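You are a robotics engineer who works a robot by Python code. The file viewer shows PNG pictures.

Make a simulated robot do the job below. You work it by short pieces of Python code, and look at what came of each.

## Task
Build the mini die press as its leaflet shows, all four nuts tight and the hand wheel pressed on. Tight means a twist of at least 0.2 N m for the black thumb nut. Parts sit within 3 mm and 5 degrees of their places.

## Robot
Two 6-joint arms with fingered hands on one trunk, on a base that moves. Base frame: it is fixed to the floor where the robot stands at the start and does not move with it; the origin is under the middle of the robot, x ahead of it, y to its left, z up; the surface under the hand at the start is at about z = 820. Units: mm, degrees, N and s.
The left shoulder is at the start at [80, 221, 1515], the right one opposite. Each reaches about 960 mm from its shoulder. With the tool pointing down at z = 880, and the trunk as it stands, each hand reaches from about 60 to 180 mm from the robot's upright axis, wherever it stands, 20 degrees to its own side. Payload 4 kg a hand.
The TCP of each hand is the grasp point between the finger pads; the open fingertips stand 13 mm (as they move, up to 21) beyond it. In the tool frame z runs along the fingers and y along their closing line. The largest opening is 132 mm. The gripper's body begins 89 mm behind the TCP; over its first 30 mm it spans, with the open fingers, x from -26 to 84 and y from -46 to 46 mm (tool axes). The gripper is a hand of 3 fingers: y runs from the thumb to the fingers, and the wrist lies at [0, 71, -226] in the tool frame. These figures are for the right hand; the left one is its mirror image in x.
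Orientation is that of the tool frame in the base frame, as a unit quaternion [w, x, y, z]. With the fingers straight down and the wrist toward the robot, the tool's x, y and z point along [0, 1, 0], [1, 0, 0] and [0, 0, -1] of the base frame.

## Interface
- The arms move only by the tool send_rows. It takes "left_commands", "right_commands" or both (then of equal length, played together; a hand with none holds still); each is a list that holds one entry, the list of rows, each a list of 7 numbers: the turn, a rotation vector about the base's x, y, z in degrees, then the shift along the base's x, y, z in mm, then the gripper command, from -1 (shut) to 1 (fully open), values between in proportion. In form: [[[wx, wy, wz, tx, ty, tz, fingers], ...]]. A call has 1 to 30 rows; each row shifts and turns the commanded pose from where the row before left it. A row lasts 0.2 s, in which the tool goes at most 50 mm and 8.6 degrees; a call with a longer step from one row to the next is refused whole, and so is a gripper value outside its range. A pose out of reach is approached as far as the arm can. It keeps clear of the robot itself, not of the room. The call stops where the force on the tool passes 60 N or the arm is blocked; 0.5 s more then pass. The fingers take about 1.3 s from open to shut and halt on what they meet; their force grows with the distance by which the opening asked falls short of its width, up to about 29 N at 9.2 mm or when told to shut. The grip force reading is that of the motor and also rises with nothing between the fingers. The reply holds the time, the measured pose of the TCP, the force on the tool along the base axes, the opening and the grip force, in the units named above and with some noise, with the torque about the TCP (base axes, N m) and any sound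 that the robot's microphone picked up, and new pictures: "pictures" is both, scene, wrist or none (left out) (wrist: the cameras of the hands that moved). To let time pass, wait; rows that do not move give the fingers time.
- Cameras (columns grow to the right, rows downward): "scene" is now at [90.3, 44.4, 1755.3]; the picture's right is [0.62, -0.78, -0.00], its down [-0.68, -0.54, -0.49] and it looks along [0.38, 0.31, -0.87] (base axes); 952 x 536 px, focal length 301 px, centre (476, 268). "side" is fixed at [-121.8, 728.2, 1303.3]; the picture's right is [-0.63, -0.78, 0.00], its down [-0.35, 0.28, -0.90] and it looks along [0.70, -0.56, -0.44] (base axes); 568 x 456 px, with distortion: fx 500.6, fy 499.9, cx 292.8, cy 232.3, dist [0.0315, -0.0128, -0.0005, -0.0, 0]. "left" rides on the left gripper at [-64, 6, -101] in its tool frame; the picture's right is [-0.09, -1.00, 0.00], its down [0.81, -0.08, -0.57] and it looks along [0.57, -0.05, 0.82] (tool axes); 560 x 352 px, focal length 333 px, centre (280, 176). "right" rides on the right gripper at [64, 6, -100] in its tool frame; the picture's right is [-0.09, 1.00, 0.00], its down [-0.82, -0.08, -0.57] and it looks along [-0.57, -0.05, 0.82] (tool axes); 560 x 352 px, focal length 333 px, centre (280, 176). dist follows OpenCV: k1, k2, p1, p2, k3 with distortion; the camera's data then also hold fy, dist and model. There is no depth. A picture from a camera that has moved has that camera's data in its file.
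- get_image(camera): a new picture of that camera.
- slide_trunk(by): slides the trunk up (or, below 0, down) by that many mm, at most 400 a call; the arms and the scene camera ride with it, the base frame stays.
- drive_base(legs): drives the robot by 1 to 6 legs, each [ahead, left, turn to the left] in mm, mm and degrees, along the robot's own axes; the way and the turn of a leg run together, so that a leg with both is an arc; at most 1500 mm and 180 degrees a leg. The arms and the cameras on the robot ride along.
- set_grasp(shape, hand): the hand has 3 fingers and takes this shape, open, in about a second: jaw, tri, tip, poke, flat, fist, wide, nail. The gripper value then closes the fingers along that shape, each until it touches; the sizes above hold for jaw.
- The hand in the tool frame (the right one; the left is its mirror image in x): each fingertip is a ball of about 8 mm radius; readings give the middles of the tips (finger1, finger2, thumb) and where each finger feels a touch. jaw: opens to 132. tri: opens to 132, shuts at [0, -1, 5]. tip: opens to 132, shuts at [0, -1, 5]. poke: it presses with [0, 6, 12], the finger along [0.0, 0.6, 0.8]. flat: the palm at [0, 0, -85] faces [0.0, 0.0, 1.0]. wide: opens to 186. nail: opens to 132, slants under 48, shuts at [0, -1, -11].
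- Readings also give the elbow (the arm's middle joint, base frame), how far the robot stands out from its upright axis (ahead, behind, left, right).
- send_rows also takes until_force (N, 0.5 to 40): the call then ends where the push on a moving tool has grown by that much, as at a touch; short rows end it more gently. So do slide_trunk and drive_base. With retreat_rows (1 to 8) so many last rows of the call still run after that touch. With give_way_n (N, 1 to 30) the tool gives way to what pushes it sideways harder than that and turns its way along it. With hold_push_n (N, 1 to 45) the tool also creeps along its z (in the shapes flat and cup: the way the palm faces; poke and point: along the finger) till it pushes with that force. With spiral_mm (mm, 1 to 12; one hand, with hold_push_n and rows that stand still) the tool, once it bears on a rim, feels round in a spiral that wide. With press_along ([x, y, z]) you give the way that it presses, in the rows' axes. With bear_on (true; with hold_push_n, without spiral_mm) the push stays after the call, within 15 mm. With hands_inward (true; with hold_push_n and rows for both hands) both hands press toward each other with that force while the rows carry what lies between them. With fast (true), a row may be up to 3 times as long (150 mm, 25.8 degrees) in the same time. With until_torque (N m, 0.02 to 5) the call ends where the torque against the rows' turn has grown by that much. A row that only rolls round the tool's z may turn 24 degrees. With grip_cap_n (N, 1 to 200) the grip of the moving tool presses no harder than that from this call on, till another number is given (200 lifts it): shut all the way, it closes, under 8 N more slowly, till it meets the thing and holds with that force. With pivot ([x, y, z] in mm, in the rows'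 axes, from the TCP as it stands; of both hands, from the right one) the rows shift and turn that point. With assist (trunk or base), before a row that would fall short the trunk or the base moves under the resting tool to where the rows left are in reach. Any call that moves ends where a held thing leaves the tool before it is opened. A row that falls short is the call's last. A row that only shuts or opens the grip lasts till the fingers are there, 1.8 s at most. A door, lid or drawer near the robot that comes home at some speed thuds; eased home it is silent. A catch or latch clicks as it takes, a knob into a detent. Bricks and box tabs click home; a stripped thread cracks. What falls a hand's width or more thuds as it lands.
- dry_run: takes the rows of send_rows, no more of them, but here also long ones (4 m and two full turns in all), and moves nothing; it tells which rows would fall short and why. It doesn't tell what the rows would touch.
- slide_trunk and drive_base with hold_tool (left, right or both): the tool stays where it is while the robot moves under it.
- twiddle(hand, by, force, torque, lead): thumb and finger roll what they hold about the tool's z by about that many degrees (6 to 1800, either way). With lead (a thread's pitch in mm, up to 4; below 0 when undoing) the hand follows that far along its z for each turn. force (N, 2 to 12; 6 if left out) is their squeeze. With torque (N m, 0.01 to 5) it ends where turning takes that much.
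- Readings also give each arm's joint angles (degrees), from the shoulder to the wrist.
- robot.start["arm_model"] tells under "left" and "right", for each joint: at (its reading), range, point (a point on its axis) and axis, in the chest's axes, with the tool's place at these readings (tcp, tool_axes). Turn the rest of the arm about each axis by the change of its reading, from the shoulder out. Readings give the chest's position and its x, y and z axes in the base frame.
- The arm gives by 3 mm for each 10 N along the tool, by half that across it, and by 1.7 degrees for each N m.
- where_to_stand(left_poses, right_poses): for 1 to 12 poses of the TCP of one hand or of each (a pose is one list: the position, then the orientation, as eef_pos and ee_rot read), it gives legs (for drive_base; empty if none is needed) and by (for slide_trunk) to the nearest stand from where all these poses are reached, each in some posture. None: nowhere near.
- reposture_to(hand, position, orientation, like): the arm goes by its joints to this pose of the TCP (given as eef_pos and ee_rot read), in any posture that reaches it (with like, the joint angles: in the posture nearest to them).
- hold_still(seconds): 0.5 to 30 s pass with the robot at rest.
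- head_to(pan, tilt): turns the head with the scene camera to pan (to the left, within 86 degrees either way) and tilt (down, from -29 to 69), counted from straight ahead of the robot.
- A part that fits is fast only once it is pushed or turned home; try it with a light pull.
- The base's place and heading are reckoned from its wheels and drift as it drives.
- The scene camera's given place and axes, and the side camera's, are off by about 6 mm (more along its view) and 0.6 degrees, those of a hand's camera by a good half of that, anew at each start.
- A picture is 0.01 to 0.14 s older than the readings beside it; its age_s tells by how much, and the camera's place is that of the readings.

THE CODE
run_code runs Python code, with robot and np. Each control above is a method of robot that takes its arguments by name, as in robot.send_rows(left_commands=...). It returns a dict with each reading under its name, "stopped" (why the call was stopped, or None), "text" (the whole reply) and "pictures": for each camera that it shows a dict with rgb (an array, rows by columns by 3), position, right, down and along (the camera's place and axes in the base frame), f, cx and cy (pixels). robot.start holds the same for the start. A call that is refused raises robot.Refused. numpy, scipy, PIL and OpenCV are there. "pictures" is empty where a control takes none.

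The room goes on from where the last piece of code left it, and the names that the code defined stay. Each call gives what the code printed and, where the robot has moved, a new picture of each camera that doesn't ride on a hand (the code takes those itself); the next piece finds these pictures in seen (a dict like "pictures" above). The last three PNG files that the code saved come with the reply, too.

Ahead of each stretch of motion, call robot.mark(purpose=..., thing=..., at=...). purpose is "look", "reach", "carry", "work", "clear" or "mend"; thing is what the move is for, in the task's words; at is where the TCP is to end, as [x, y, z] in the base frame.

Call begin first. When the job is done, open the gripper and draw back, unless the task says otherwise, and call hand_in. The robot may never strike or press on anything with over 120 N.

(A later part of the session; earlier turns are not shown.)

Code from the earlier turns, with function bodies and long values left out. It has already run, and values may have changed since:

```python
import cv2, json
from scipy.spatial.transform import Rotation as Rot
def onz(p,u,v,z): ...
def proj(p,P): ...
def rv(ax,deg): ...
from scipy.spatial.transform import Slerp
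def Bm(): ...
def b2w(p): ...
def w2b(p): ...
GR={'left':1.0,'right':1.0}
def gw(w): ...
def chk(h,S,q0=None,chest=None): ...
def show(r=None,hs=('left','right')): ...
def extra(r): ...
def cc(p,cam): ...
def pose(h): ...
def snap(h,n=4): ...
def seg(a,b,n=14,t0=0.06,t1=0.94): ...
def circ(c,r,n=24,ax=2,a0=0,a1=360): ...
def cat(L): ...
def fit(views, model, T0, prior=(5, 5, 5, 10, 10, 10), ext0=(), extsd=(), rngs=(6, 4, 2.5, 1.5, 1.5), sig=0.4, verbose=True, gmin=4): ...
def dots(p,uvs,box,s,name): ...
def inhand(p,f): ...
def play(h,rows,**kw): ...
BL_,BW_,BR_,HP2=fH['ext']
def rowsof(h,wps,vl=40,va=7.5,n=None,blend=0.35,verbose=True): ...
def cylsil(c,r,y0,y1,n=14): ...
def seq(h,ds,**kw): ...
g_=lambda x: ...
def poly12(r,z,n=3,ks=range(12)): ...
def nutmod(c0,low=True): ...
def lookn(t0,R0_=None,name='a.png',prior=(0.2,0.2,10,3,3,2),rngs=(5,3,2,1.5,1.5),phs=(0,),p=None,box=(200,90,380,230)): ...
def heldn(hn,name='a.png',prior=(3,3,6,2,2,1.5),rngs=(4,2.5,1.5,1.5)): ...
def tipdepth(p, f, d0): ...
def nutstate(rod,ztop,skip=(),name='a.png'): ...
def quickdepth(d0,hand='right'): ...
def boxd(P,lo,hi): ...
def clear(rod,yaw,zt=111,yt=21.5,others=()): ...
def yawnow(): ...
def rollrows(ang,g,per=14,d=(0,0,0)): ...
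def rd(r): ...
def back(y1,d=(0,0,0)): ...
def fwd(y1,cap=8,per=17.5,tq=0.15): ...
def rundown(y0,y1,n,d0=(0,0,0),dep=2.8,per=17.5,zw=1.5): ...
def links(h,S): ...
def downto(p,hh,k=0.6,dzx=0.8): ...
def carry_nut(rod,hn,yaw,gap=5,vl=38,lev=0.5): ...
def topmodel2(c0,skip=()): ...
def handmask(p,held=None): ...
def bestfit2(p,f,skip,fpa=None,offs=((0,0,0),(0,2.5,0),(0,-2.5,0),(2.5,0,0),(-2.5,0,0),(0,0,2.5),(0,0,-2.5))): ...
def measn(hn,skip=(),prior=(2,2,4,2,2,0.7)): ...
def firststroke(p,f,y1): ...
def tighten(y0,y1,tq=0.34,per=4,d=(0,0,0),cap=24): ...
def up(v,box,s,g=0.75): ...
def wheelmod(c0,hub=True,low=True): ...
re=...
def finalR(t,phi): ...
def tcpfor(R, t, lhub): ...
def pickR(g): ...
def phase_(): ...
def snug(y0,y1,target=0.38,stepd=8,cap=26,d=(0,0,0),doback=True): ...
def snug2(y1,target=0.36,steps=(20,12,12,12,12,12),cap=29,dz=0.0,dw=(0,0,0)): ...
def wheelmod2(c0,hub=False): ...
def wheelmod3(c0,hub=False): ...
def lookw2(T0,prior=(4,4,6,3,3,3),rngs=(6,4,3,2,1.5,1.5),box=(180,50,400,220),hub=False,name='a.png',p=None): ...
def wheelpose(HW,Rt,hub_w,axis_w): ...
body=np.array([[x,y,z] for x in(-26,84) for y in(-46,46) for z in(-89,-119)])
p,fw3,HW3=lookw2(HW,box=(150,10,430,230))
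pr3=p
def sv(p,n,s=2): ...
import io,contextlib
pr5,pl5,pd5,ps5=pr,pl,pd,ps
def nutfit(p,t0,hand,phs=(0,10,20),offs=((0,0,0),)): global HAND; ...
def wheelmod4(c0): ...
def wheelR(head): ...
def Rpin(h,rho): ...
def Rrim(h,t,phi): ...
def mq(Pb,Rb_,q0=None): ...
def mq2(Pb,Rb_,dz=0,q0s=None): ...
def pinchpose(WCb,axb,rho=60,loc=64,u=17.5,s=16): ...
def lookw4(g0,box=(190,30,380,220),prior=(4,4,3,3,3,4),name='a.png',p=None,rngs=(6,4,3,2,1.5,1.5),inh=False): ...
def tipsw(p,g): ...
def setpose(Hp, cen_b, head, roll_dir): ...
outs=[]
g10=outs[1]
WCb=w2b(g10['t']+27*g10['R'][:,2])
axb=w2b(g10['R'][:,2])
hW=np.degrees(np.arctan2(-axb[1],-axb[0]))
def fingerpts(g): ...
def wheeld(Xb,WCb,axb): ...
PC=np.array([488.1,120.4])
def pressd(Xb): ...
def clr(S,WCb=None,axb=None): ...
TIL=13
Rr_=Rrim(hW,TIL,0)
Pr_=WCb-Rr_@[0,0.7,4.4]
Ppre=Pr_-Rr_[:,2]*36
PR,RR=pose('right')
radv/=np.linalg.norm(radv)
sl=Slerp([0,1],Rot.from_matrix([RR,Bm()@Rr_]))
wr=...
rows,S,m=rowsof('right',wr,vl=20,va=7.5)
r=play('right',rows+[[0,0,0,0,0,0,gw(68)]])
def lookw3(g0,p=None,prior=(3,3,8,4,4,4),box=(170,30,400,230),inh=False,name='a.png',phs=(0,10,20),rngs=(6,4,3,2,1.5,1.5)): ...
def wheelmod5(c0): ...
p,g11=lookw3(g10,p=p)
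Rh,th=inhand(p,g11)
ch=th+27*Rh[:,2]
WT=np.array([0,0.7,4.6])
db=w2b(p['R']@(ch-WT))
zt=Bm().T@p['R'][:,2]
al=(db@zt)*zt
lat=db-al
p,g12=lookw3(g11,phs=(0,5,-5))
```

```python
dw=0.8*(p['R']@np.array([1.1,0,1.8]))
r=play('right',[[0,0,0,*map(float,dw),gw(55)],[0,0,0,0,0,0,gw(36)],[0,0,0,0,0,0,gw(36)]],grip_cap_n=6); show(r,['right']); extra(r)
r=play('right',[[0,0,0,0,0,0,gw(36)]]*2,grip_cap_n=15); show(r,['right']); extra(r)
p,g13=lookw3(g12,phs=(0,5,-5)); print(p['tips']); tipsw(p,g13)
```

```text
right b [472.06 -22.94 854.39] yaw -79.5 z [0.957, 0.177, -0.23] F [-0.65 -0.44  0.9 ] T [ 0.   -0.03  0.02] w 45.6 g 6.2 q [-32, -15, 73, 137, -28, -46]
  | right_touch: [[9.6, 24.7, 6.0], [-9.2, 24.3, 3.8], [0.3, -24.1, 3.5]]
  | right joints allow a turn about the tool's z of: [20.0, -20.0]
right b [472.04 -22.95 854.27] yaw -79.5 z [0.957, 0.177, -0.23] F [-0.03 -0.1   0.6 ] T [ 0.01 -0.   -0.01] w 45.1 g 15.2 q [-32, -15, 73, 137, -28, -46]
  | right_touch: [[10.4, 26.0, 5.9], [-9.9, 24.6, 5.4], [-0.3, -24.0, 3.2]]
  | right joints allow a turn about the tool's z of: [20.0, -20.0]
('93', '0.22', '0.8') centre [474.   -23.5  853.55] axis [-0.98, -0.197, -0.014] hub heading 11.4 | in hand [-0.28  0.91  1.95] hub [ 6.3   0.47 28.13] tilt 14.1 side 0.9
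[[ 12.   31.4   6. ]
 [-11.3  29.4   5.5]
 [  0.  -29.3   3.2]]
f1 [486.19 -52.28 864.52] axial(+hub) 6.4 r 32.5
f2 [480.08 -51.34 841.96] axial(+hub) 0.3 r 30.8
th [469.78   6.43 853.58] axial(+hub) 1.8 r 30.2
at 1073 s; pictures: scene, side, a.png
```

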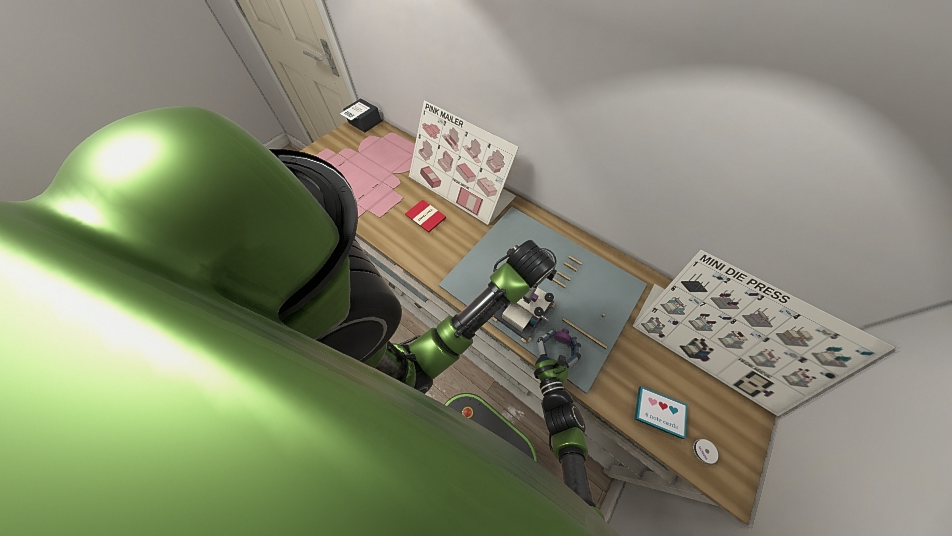

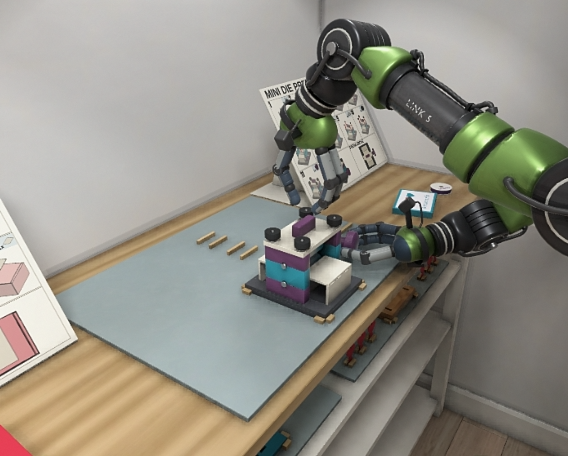

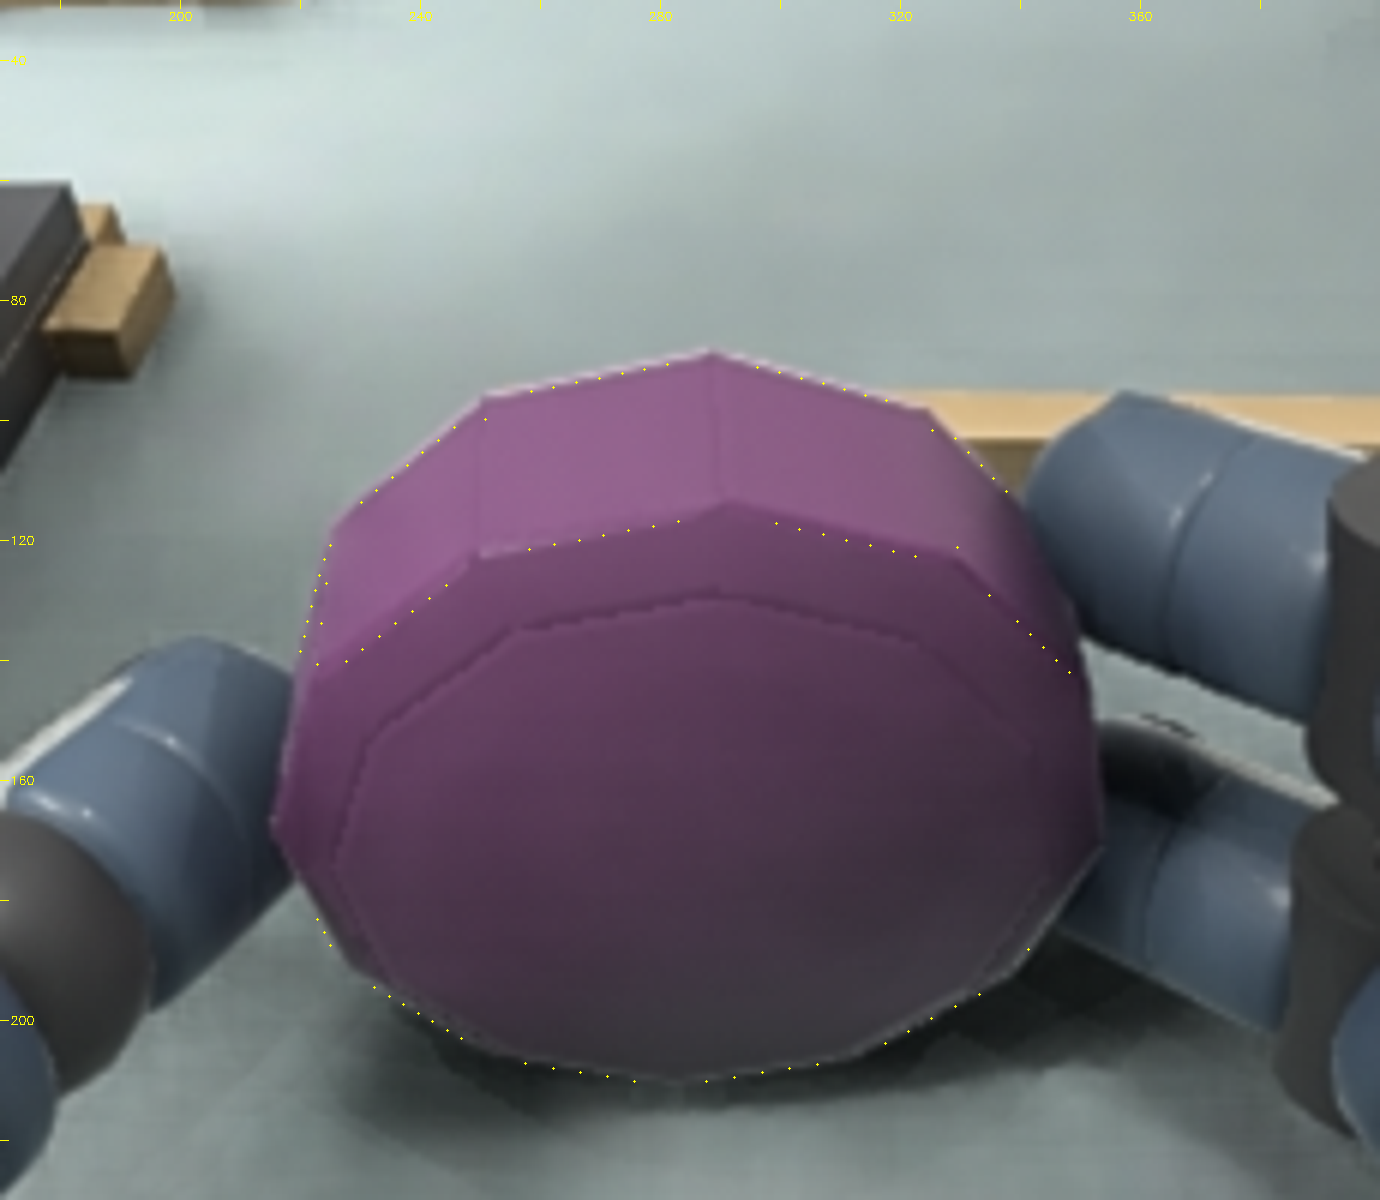

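```python
dw=p['R']@np.array([0,0,-1.8]); dw[2]=0
r=play('right',[[0,0,0,0,0,0,gw(53)],[0,0,0,*map(float,dw),gw(53)],[0,0,0,0,0,0,gw(53)]]); show(r,['right']); extra(r)
p,g14=lookw3(g13,phs=(0,5,-5)); print(p['tips']); tipsw(p,g14)
```

```text
right b [472.16 -23.06 854.39] yaw -79.5 z [0.957, 0.177, -0.231] F [ 0.29 -0.08 -0.7 ] T [ 0.02 -0.02 -0.01] w 52.1 g 0.0 q [-33, -16, 73, 137, -28, -46]
  | right joints allow a turn about the tool's z of: [20.0, -20.0]
('108', '0.26', '0.8') centre [476.22 -23.49 853.42] axis [-0.98, -0.198, -0.017] hub heading 11.4 | in hand [-0.04  1.16  4.03] hub [ 6.64  0.72 30.19] tilt 14.3 side 0.9
[[ 11.8  33.8   6.1]
 [-11.6  33.9   5.2]
 [ -0.4 -35.6   4.7]]
f1 [486.83 -54.72 864.46] axial(+hub) 4.4 r 34.5
f2 [480.68 -55.96 841.9 ] axial(+hub) -2.3 r 34.7
th [470.08  12.76 852.93] axial(+hub) 1.2 r 36.7
at 1074 s; pictures: scene, side, a.png
```

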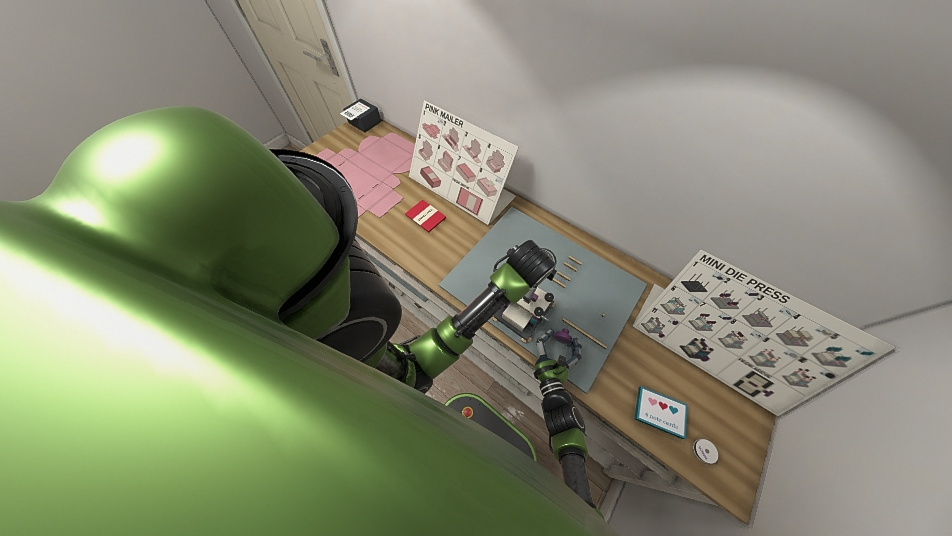

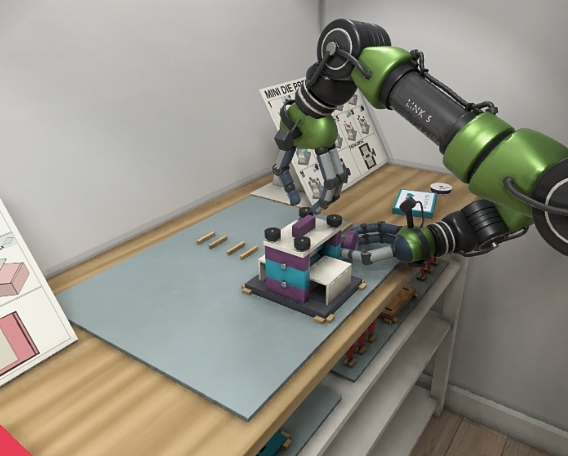

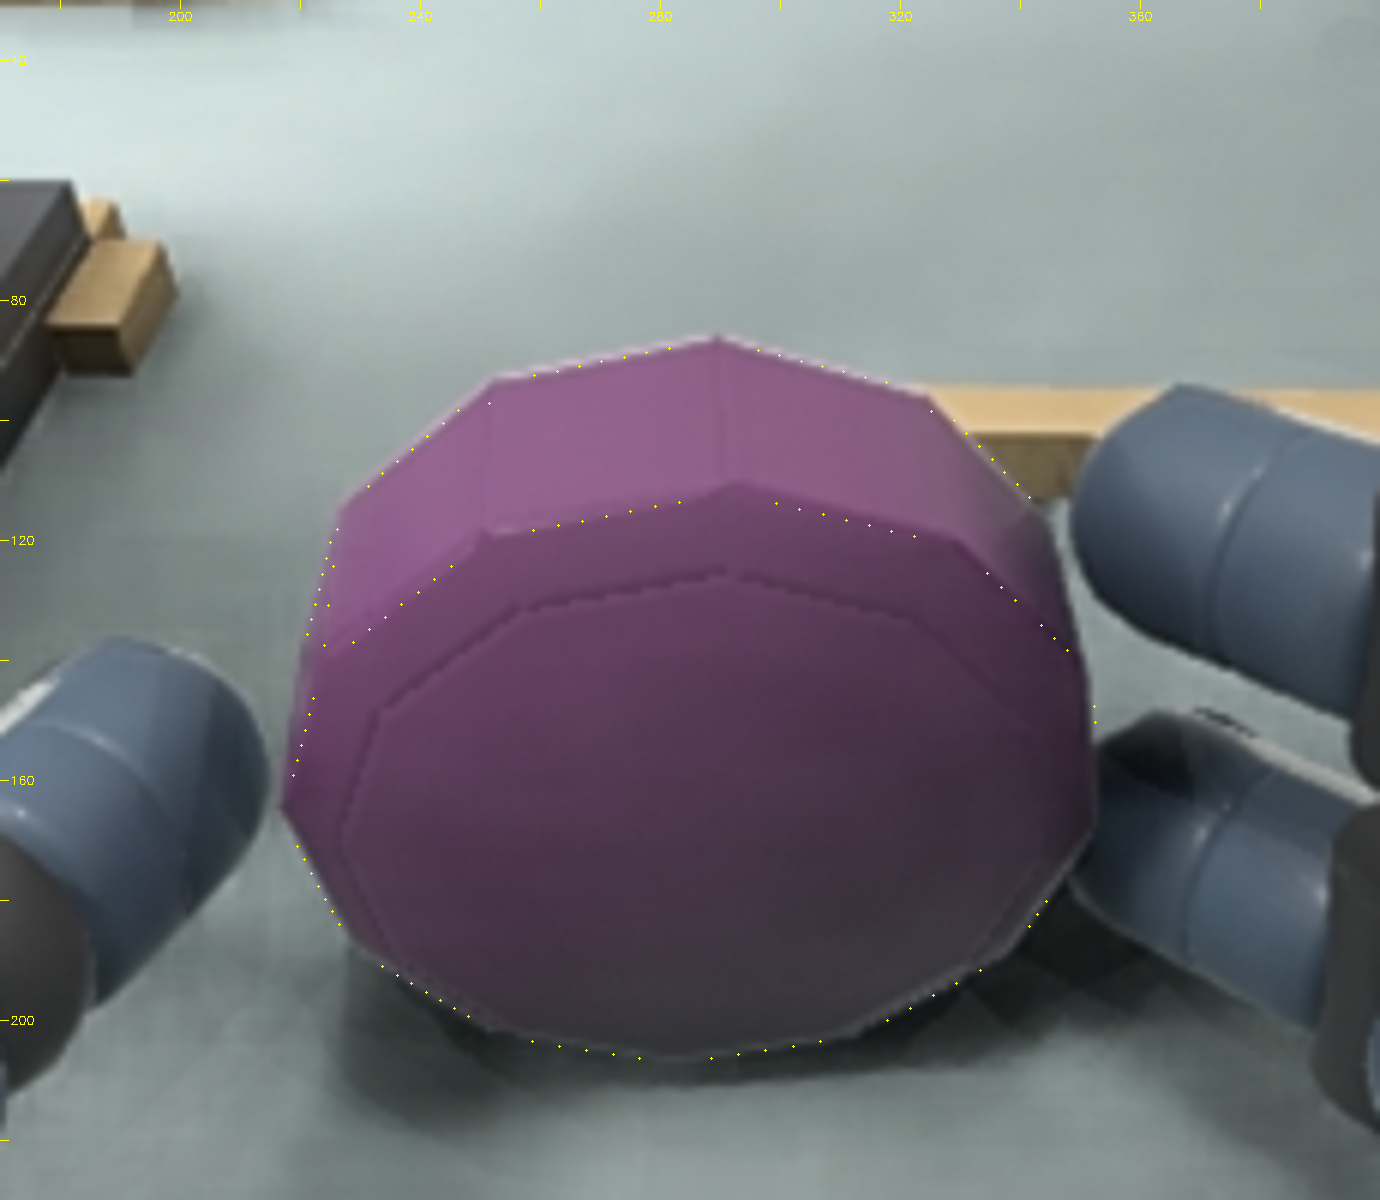

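```python
r=play('right',[[0,0,0,0,0,0,gw(35)]]*2,grip_cap_n=6)
r=play('right',[[0,0,0,0,0,0,gw(35)]]*2,grip_cap_n=20); show(r,['right']); extra(r)
p,g15=lookw3(g14,phs=(0,5,-5)); print(p['tips']); tipsw(p,g15)
HW=inhand(p,g15)
Pf,Rf=wheelpose(HW,Bm()@finalR(14,27),b2w([488.2,22,867.7]),b2w([0,-1,0]))
PR,RR=pose('right'); sl=Slerp([0,1],Rot.from_matrix([RR,Rf]))
wr=[(PR+[0,0,12],sl(0.06).as_matrix(),gw(35)),(Pf+b2w([-2,-12,3]),sl(0.9).as_matrix(),gw(35)),(Pf,Rf,gw(35))]
rows,S,m=rowsof('right',wr,vl=20,va=7); print(chk('right',S)[0]); print(clr([(P,R,gw(46)) for P,R,g in S]))
wheelp=np.vstack([circ([0,0,z],r_,24)[0] for z,r_ in((0,11),(20,26),(34,26))])@HW[0].T+HW[1]
print([(round(float((wheelp@R.T+P)[:,2].min()-827.7)),round(float(pressd((wheelp@R.T+P)@Bm()).min())),round(float(((wheelp@R.T+P)@Bm())[:,1].max()))) for P,R,g in S]); print([w2b(P+R@[0,71,-226]).round().tolist() for P,R,g in S[::3]])
r=robot.dry_run(right_commands=[rows]); print(r['text'][:300])
```

```text
right b [472.08 -23.03 854.41] yaw -79.5 z [0.957, 0.177, -0.231] F [-0.1   0.03  0.3 ] T [-0.04  0.   -0.01] w 44.7 g 19.9 q [-33, -16, 73, 137, -28, -46]
  | right_touch: [[9.9, 24.8, 4.5], [-9.9, 25.0, 4.8], [-0.1, -24.0, 3.7]]
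  | right joints allow a turn about the tool's z of: [20.0, -20.0]
('86', '0.27', '0.83') centre [475.61 -23.32 853.45] axis [-0.976, -0.216, -0.007] hub heading 12.5 | in hand [-0.14  0.93  3.54] hub [ 6.27 -0.01 29.75] tilt 13.8 side 2.0
[[ 12.2  29.8   5. ]
 [-12.3  29.3   5.6]
 [  0.4 -30.4   2.2]]
f1 [485.06 -50.94 865.12] axial(+hub) 3.3 r 31.3
f2 [479.99 -51.36 841.14] axial(+hub) -1.9 r 30.9
th [468.73   7.26 854.29] axial(+hub) -0.1 r 31.4
right 14 min margin 15 q [  -2.   17.   44.   52. -100.  -54.]
[26, 36, 50, 51, 53, 50, 43, 37, 31, 26, 22, 19, 16, 16, 15]
[(None, 4, 20, 22), (None, 12, 26, 27), (None, 18, 31, 29), (None, 20, 32, 26), (None, 22, 34, 23), (None, 23, 34, 21), (None, 22, 32, 19), (None, 20, 30, 18), (None, 19, 29, 16), (None, 17, 29, 16), (None, 16, 29, 16), (None, 15, 30, 16), (None, 13, 30, 16), (None, 11, 29, 15), (None, 10, 30, 14)]
[(0, 33, 3), (7, 35, 4), (12, 38, 4), (12, 38, 4), (13, 39, 4), (13, 39, 5), (14, 37, 7), (14, 36, 8), (15, 35, 10), (15, 34, 11), (16, 33, 11), (16, 33, 11), (16, 34, 13), (15, 32, 19), (14, 31, 22)]
[[269.0, -133.0, 907.0], [302.0, -178.0, 913.0], [358.0, -221.0, 915.0], [425.0, -245.0, 924.0], [495.0, -244.0, 940.0]]
every row is in reach
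right fingertips at the last pose, as now bent (base frame): [[490.0, 142.0, 891.0], [502.0, 140.0, 870.0], [444.0, 126.0, 854.0]]
at 1076 s; pictures: scene, side, a.png
```

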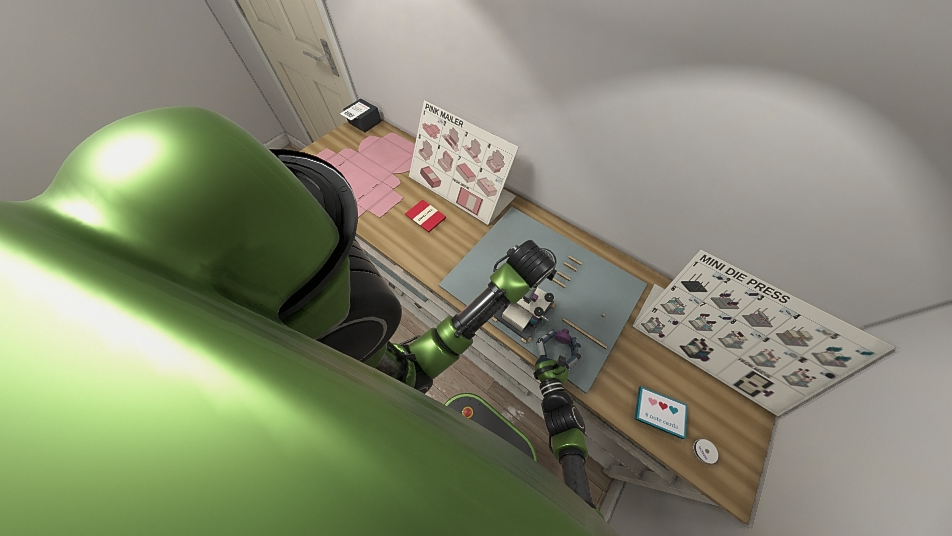

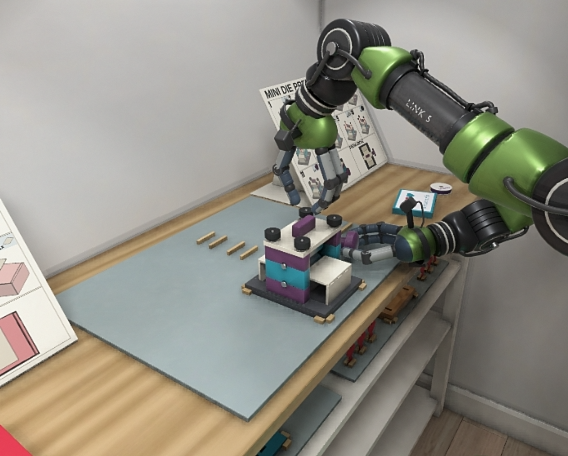

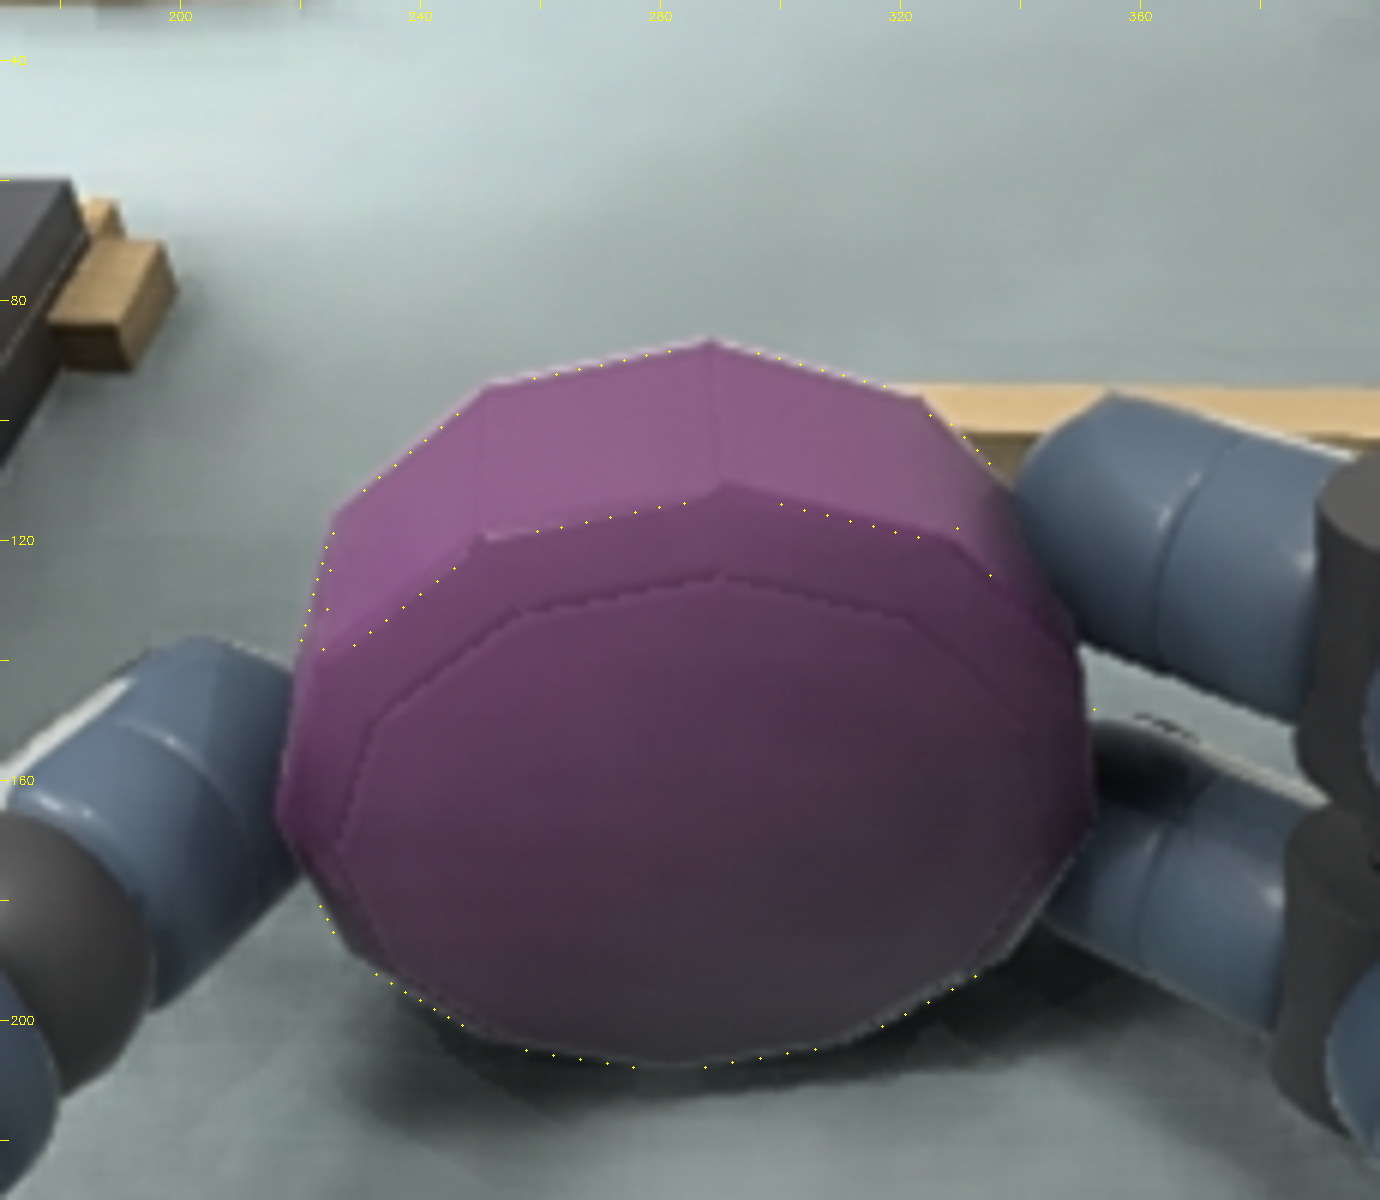

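```python
cs=cc(ps5,'scene'); print([w2b(onz(cs,u,v,840)).round().tolist() for u,v in ((640,388),(688,404),(687,437),(636,420))])
wr=[(PR+[0,0,14],sl(0.06).as_matrix(),gw(35)),(0.5*(PR+Pf)+b2w([0,-6,20]),sl(0.5).as_matrix(),gw(35)),(Pf+b2w([-1,-10,5]),sl(0.92).as_matrix(),gw(35)),(Pf,Rf,gw(35))]
rows,S,m=rowsof('right',wr,vl=20,va=7); print([w2b(P+R@[0,71,-226]).round().tolist() for P,R,g in S[::2]])
robot.mark(purpose='carry',thing='hand wheel to the long shaft',at=[float(x) for x in Pf])
if m>8:
    r=play('right',rows+[[0,0,0,0,0,0,gw(35)]]); show(r,['right']); extra(r)
    p,g16=lookw3(HW,inh=True,phs=(0,),box=(170,10,400,230)); tipsw(p,g16); pr6=p
    sv(p,'r.png')
```

```text
[[490.0, -268.0, 840.0], [532.0, -388.0, 840.0], [451.0, -413.0, 840.0], [407.0, -292.0, 840.0]]
right 14 min margin 15 q [  -2.   17.   44.   52. -100.  -54.]
[[269.0, -133.0, 907.0], [286.0, -161.0, 918.0], [319.0, -194.0, 920.0], [359.0, -221.0, 925.0], [402.0, -239.0, 930.0], [449.0, -247.0, 935.0], [495.0, -244.0, 943.0], [519.0, -230.0, 945.0]]
right b [486.3   -6.1  869.49] yaw -2.7 z [0.14, 0.972, -0.186] F [-0.81 -0.28 -1.  ] T [0.01 0.02 0.01] w 44.7 g 20.1 q [-2, 16, 45, 53, -100, -54]
  | right_touch: [[9.7, 25.4, 5.5], [-10.0, 24.4, 4.1], [0.2, -24.0, 3.2]]
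  | right joints allow a turn about the tool's z of: [20.0, -120.0]
('89', '0.24', '0.93') centre [486.99  -2.66 869.79] axis [-0.032, -0.999, -0.042] hub heading 88.1 | in hand [0.75 0.61 3.39] hub [ 7.55  0.78 29.52] tilt 14.6 side -0.4
f1 [508.29   0.31 892.66] axial(+hub) 4.6 r 31.1
f2 [518.5   -4.7  870.95] axial(+hub) -1.0 r 31.6
th [459.34  -2.61 855.7 ] axial(+hub) -1.4 r 31.0
at 1080 s; pictures: scene, side, a.png, r.png
```

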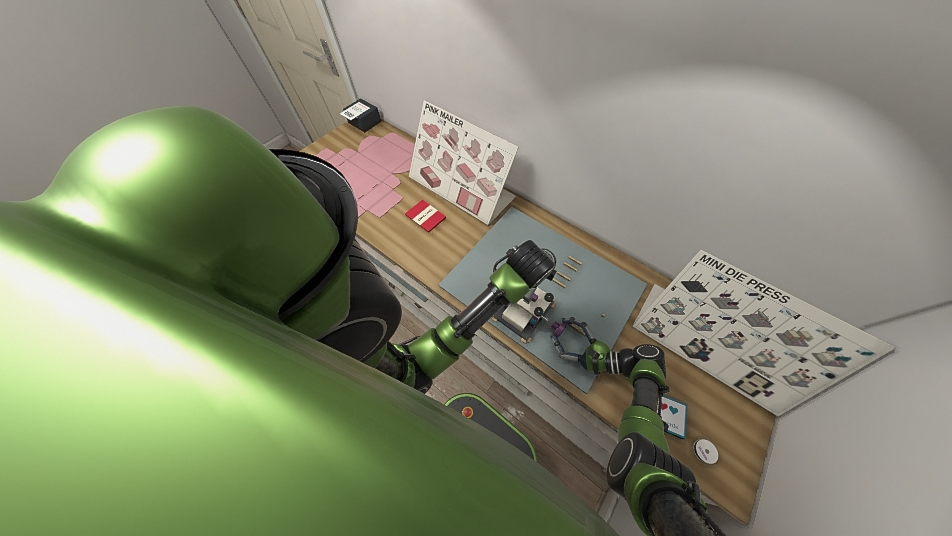

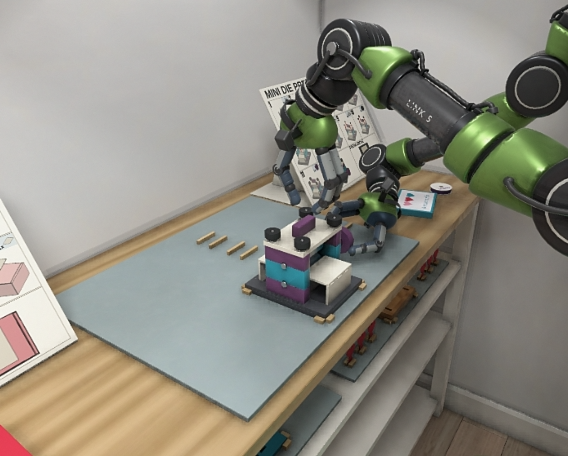

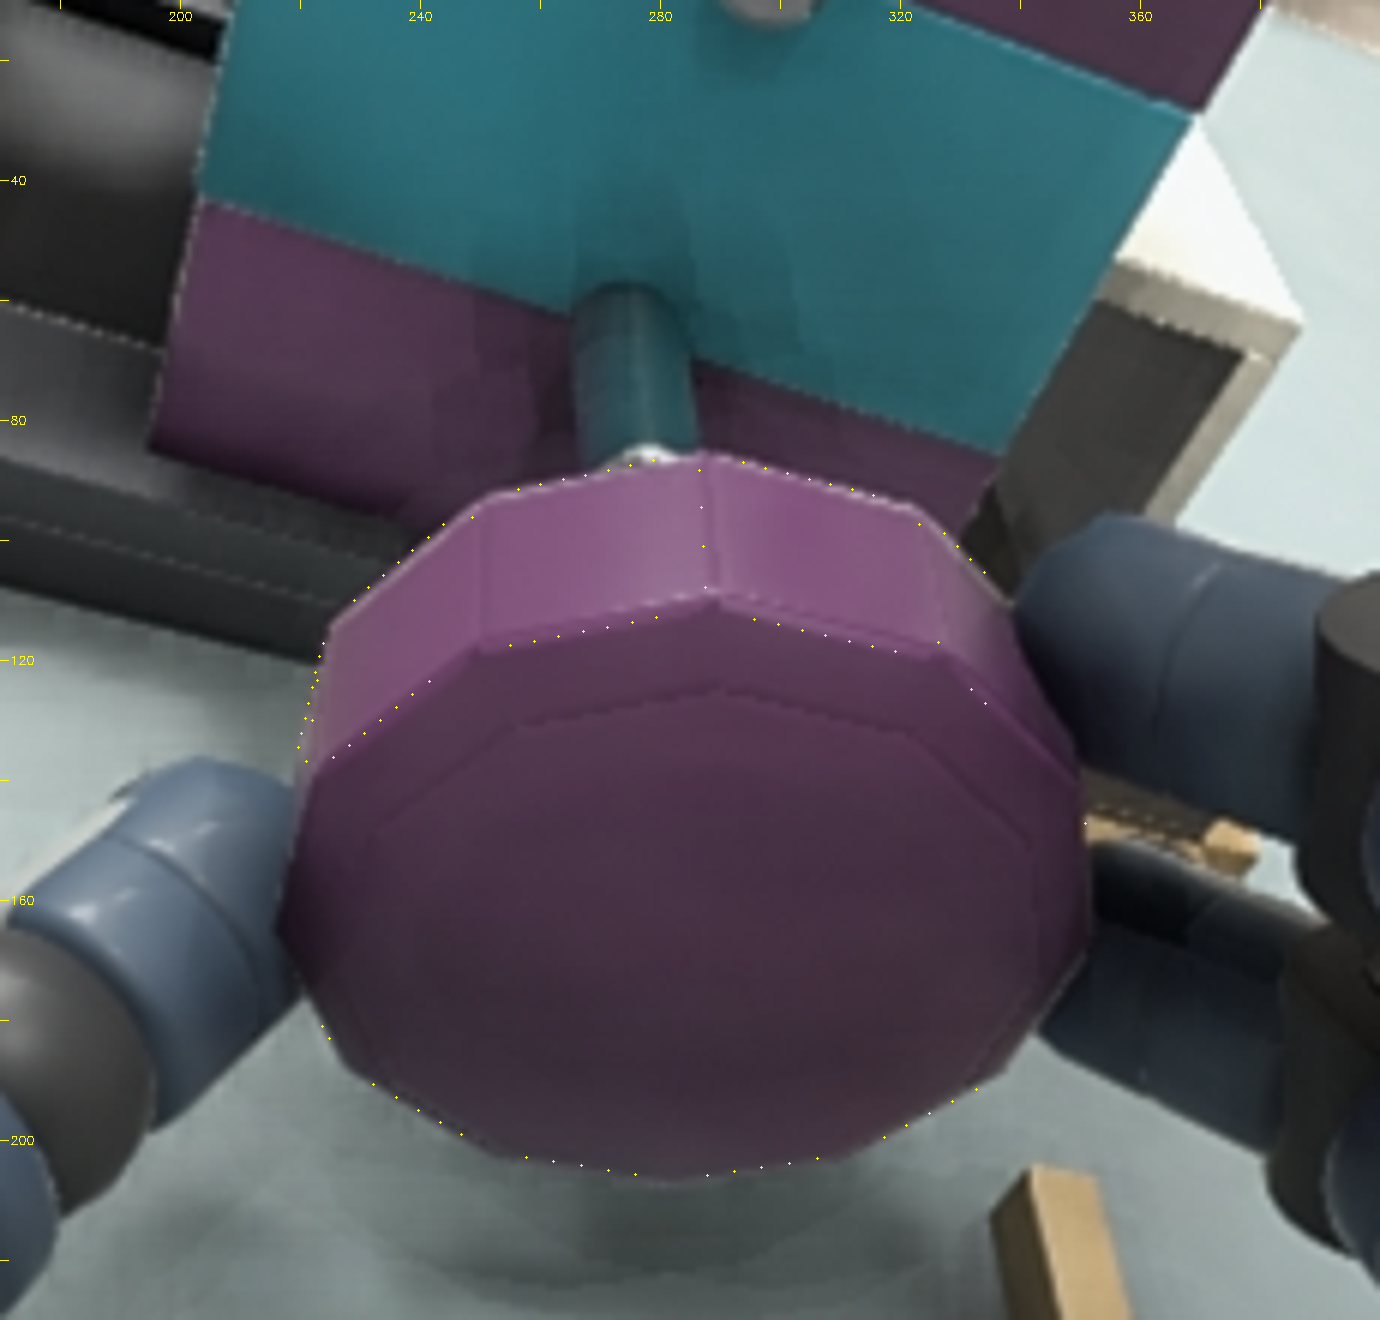

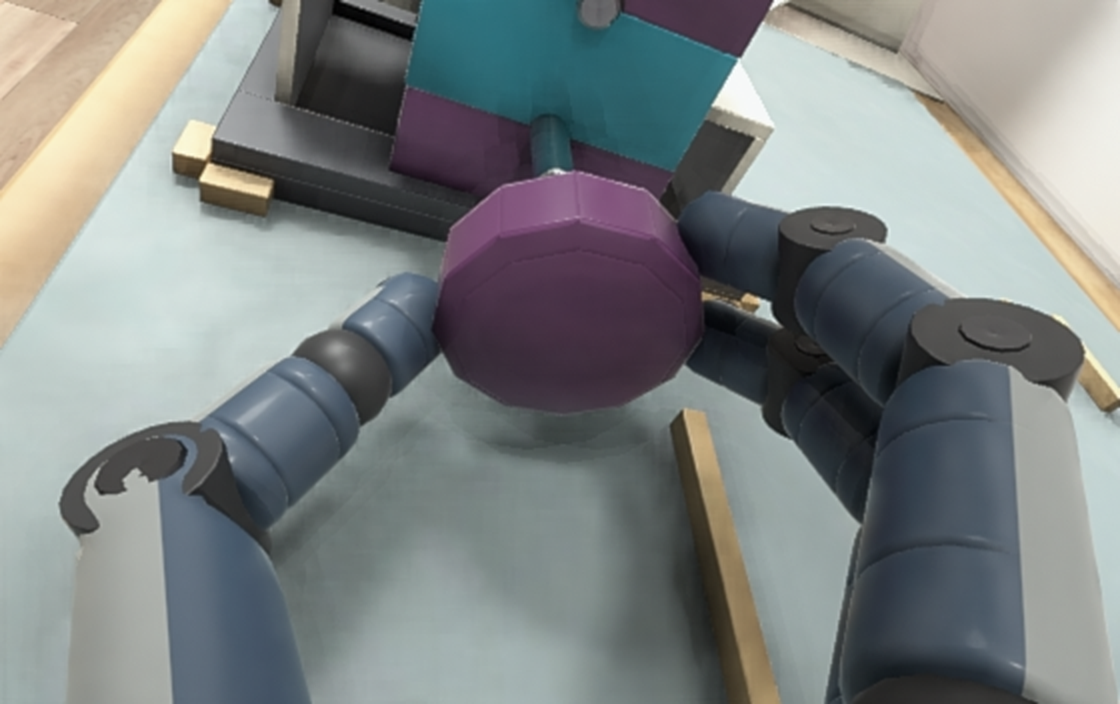

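```python
print(BL_,BW_,BR_,[ (k,globals()[k]) for k in ('H1','H2','H3','HB','ZP','PT','RH','PLM','POFF') if k in globals()])
def sidemod(c0,shaft=True,l1=-76):
    def m(e,c,j=0):
        h1,h2,ys,sx,sz=e if len(e) else SM
        y=-49-BW_; L=BL_; E=[]
        E+=[seg([-L,y,h1],[-7,y,h1],14),seg([7,y,h1],[L,y,h1],14),seg([-L,y,h2],[-7,y,h2],14),seg([7,y,h2],[L,y,h2],14)]
        for s in(-1,1): E+=[seg([s*L,y,0],[s*L,y,h1],10),seg([s*L,y,h1],[s*L,y,h2],14),seg([s*L,y,h2],[s*L,y,h2+20],8)]
        E+=[seg([-L,y,0],[L,y,0],24),seg([-80.27,-62.76,0],[80.27,-62.76,0],40),seg([-80.27,-62.76,0],[-80.27,0,0],14)]
        if shaft:
            for P,D in cylsil(c0-[sx,0,sz],5.0,y-3,l1,10): E.append((P+[sx,0,sz],D))
        return cat(E)
    return m
def wheelmask(p,g):
    c=cc(p,'right'); m=handmask(p).astype(np.uint8)
    pts=np.vstack([circ([0,0,z],27,24)[0] for z in(19,35)])@g['R'].T+g['t']; cv2.fillConvexPoly(m,cv2.convexHull(proj(c,pts).round().astype(np.int32)),1); return m>0
def lookside(p,g,T0,free=False,name='b.png',l1=-80,prior=(0.3,0.3,0.6,3,3,3),shaft=True):
    c=cc(p,'right'); c['mask']=wheelmask(p,g); c0=T0[0].T@(c['position']-T0[1]); best=None
    for o in ((0,0,0),(2,0,0),(-2,0,0),(0,0,2),(0,0,-2)):
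        s=io.StringIO()
        with contextlib.redirect_stdout(s): f=fit(c,sidemod(c0,shaft,l1),(T0[0],T0[1]+b2w(o)),prior=prior,ext0=SM,extsd=(1,1,0.01,0.5,0.5) if free else (0.01,)*5,rngs=(5,3,2,1.5,1.5))
        m=re.search(r'fit n (\d+) med ([\d.]+) inl ([\d.]+)',s.getvalue()); sc=int(m[1])*float(m[3])
        if best is None or sc>best[0]: best=(sc,f,m.groups())
    f=best[1]; print(best[2],'press',w2b(f['t']),'rot',f['x'][:3],'ext',f['ext']); dots(c,f['uv'],(80,0,420,140),5,name); return f
SM=[26.0,56.0,-85,0,26.0]
TP=(Bm()@rv([0,0,1],0.2),b2w([488.1,120.4,841.5]))
fs6=lookside(pr6,g16,TP,free=True)
_=lookside(pr3,fw3,(Bm(),b2w([482.4,120.4,841.5])),free=True,name='c.png')
```

```text
37.81937841542165 7.867876063387469 3.695830142785154 [('ZP', 94.3), ('PT', 8.0), ('RH', np.float64(110.25036516702305)), ('PLM', (np.float64(37.88851333471374), np.float64(59.88004145823896), np.float64(3.749909865599136), np.float64(7.799420058603897), np.float64(24.560076805214926), np.float64(20.99576055155991))), ('POFF', array([ 0.5, -0.3,  0. ]))]
('131', '0.15', '0.87') press [487.23 121.82 842.47] rot [ 0.07 -0.23 -0.21] ext [ 25.92  59.98 -85.     0.11  26.13]
('128', '0.22', '0.89') press [482.38 121.43 842.63] rot [-0.08 -0.37 -0.55] ext [ 25.76  59.67 -85.     0.32  25.92]
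at 1080 s; pictures: b.png, c.png
```

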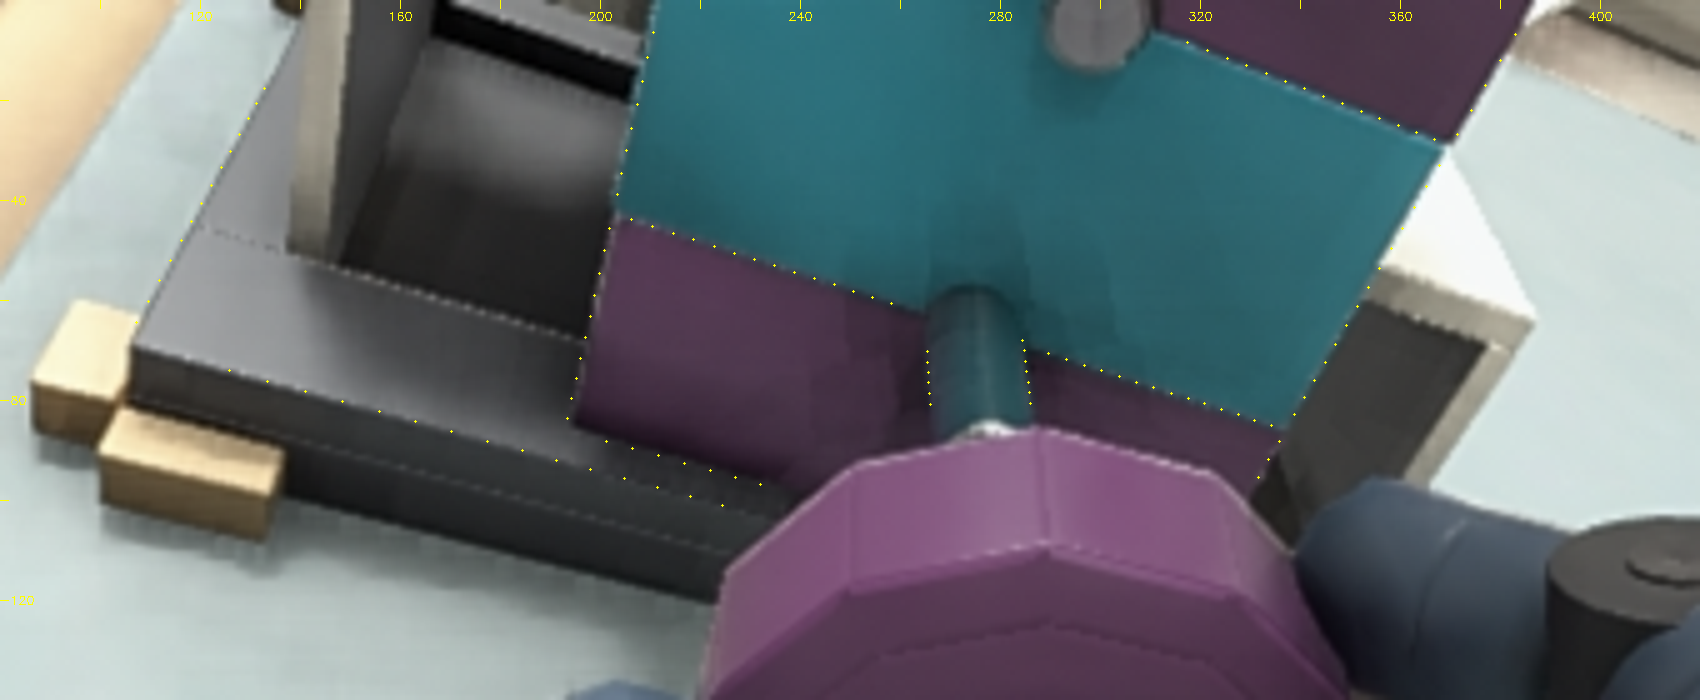

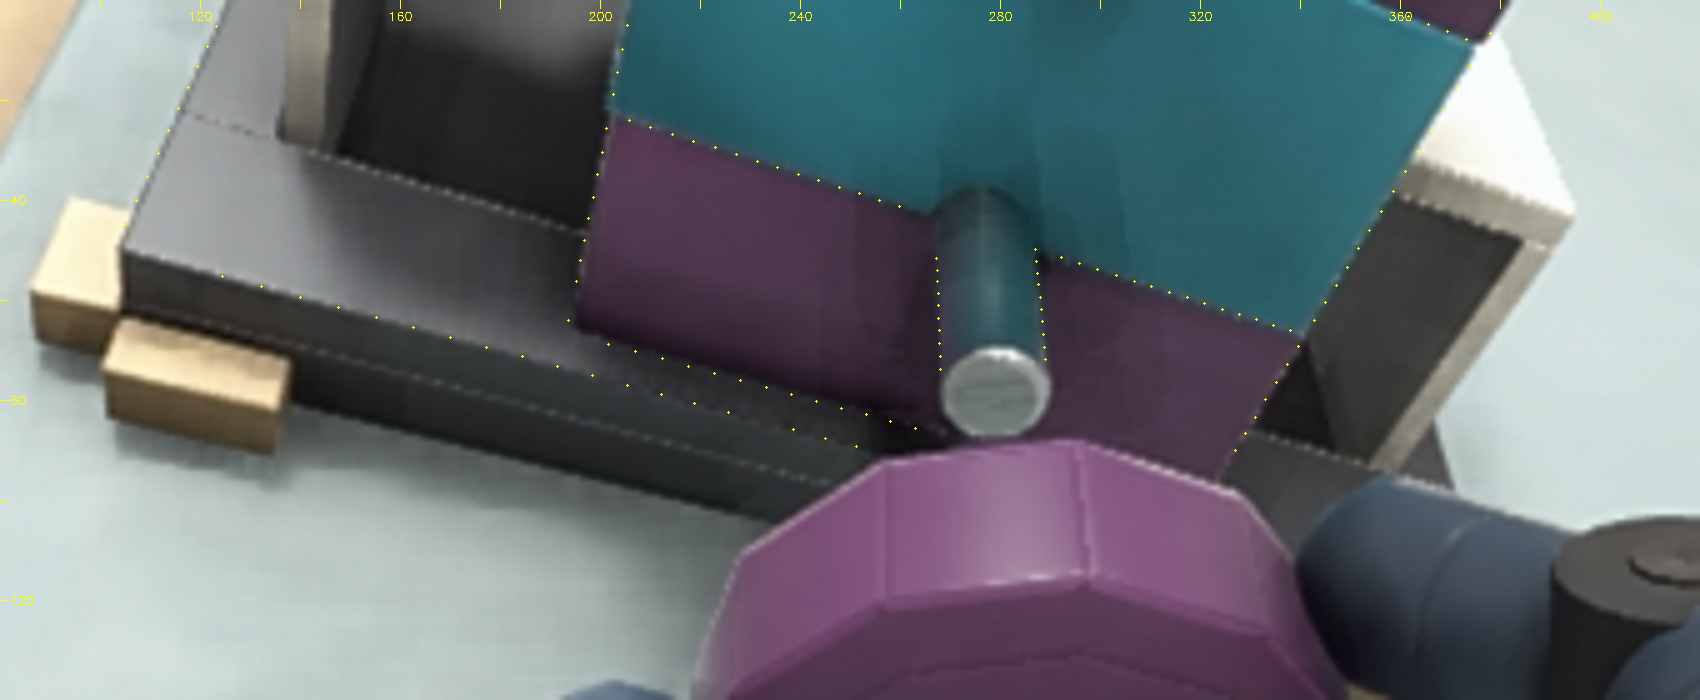

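```python
SM=[26.0,60.0,-85,0.2,26.0]
def mkHW(cen,tilt,side,R0):
    ax=np.array([-np.sin(np.radians(tilt))*np.cos(np.radians(side)),np.sin(np.radians(side)),-np.cos(np.radians(tilt))*np.cos(np.radians(side))])
    k=np.cross(R0[:,2],ax); R=Rot.from_rotvec(k).as_matrix()@R0
    return (R,np.array(cen)-27*R[:,2])
HWa=mkHW([0.2,0.8,3.5],13.9,0.7,HW[0]); print(HWa[1])
def relw(p,Hw,fs):
    Rw=p['R']@Hw[0]; tw=p['P']+p['R']@Hw[1]
    x=fs['R'].T@(tw-fs['t'])-[SM[3],0,SM[4]]; a=-(fs['R'].T@Rw[:,2])
    print('hub in press frame (a,l,z about the shaft axis)',x.round(2),'axis error deg (a,z)',np.degrees(a[[0,2]]).round(2)); return x,a
fs6=lookside(pr6,g16,(fs6['R'],fs6['t'])); x,a=relw(pr6,HWa,fs6)
c3=cc(pr3,'right'); f3=lookside(pr3,fw3,(Bm(),b2w([482.4,121.4,842.5])),name='c.png')
for ys in (-84,-85,-86,-87): print(ys,proj(c3,f3['t']+f3['R']@[0.2,ys,26]))
Pt,Rt=wheelpose(HWa,pr6['R'],fs6['t']+fs6['R']@[SM[3],-88.5,SM[4]],-fs6['R'][:,1])
d=w2b(Pt-pr6['P']); rot=w2b(np.degrees(Rot.from_matrix(Rt@pr6['R'].T).as_rotvec())); print(d,rot)
```

```text
[ 6.69  0.47 29.71]
('130', '0.17', '0.87') press [487.24 121.82 842.48] rot [ 0.04 -0.01 -0.01] ext [ 26.   60.  -85.    0.2  26. ]
hub in press frame (a,l,z about the shaft axis) [  0.72 -97.47   1.71] axis error deg (a,z) [1.2 1.2]
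('128', '0.19', '0.84') press [482.24 121.64 842.26] rot [-0.13 -0.14 -0.37] ext [ 26.   60.  -85.    0.2  26. ]
-84 [279.19  80.49]
-85 [279.28  81.88]
-86 [279.38  83.27]
-87 [279.48  84.67]
[-0.07  8.94 -1.05] [-1.21 -0.    1.19]
at 1080 s; pictures: b.png, c.png
```

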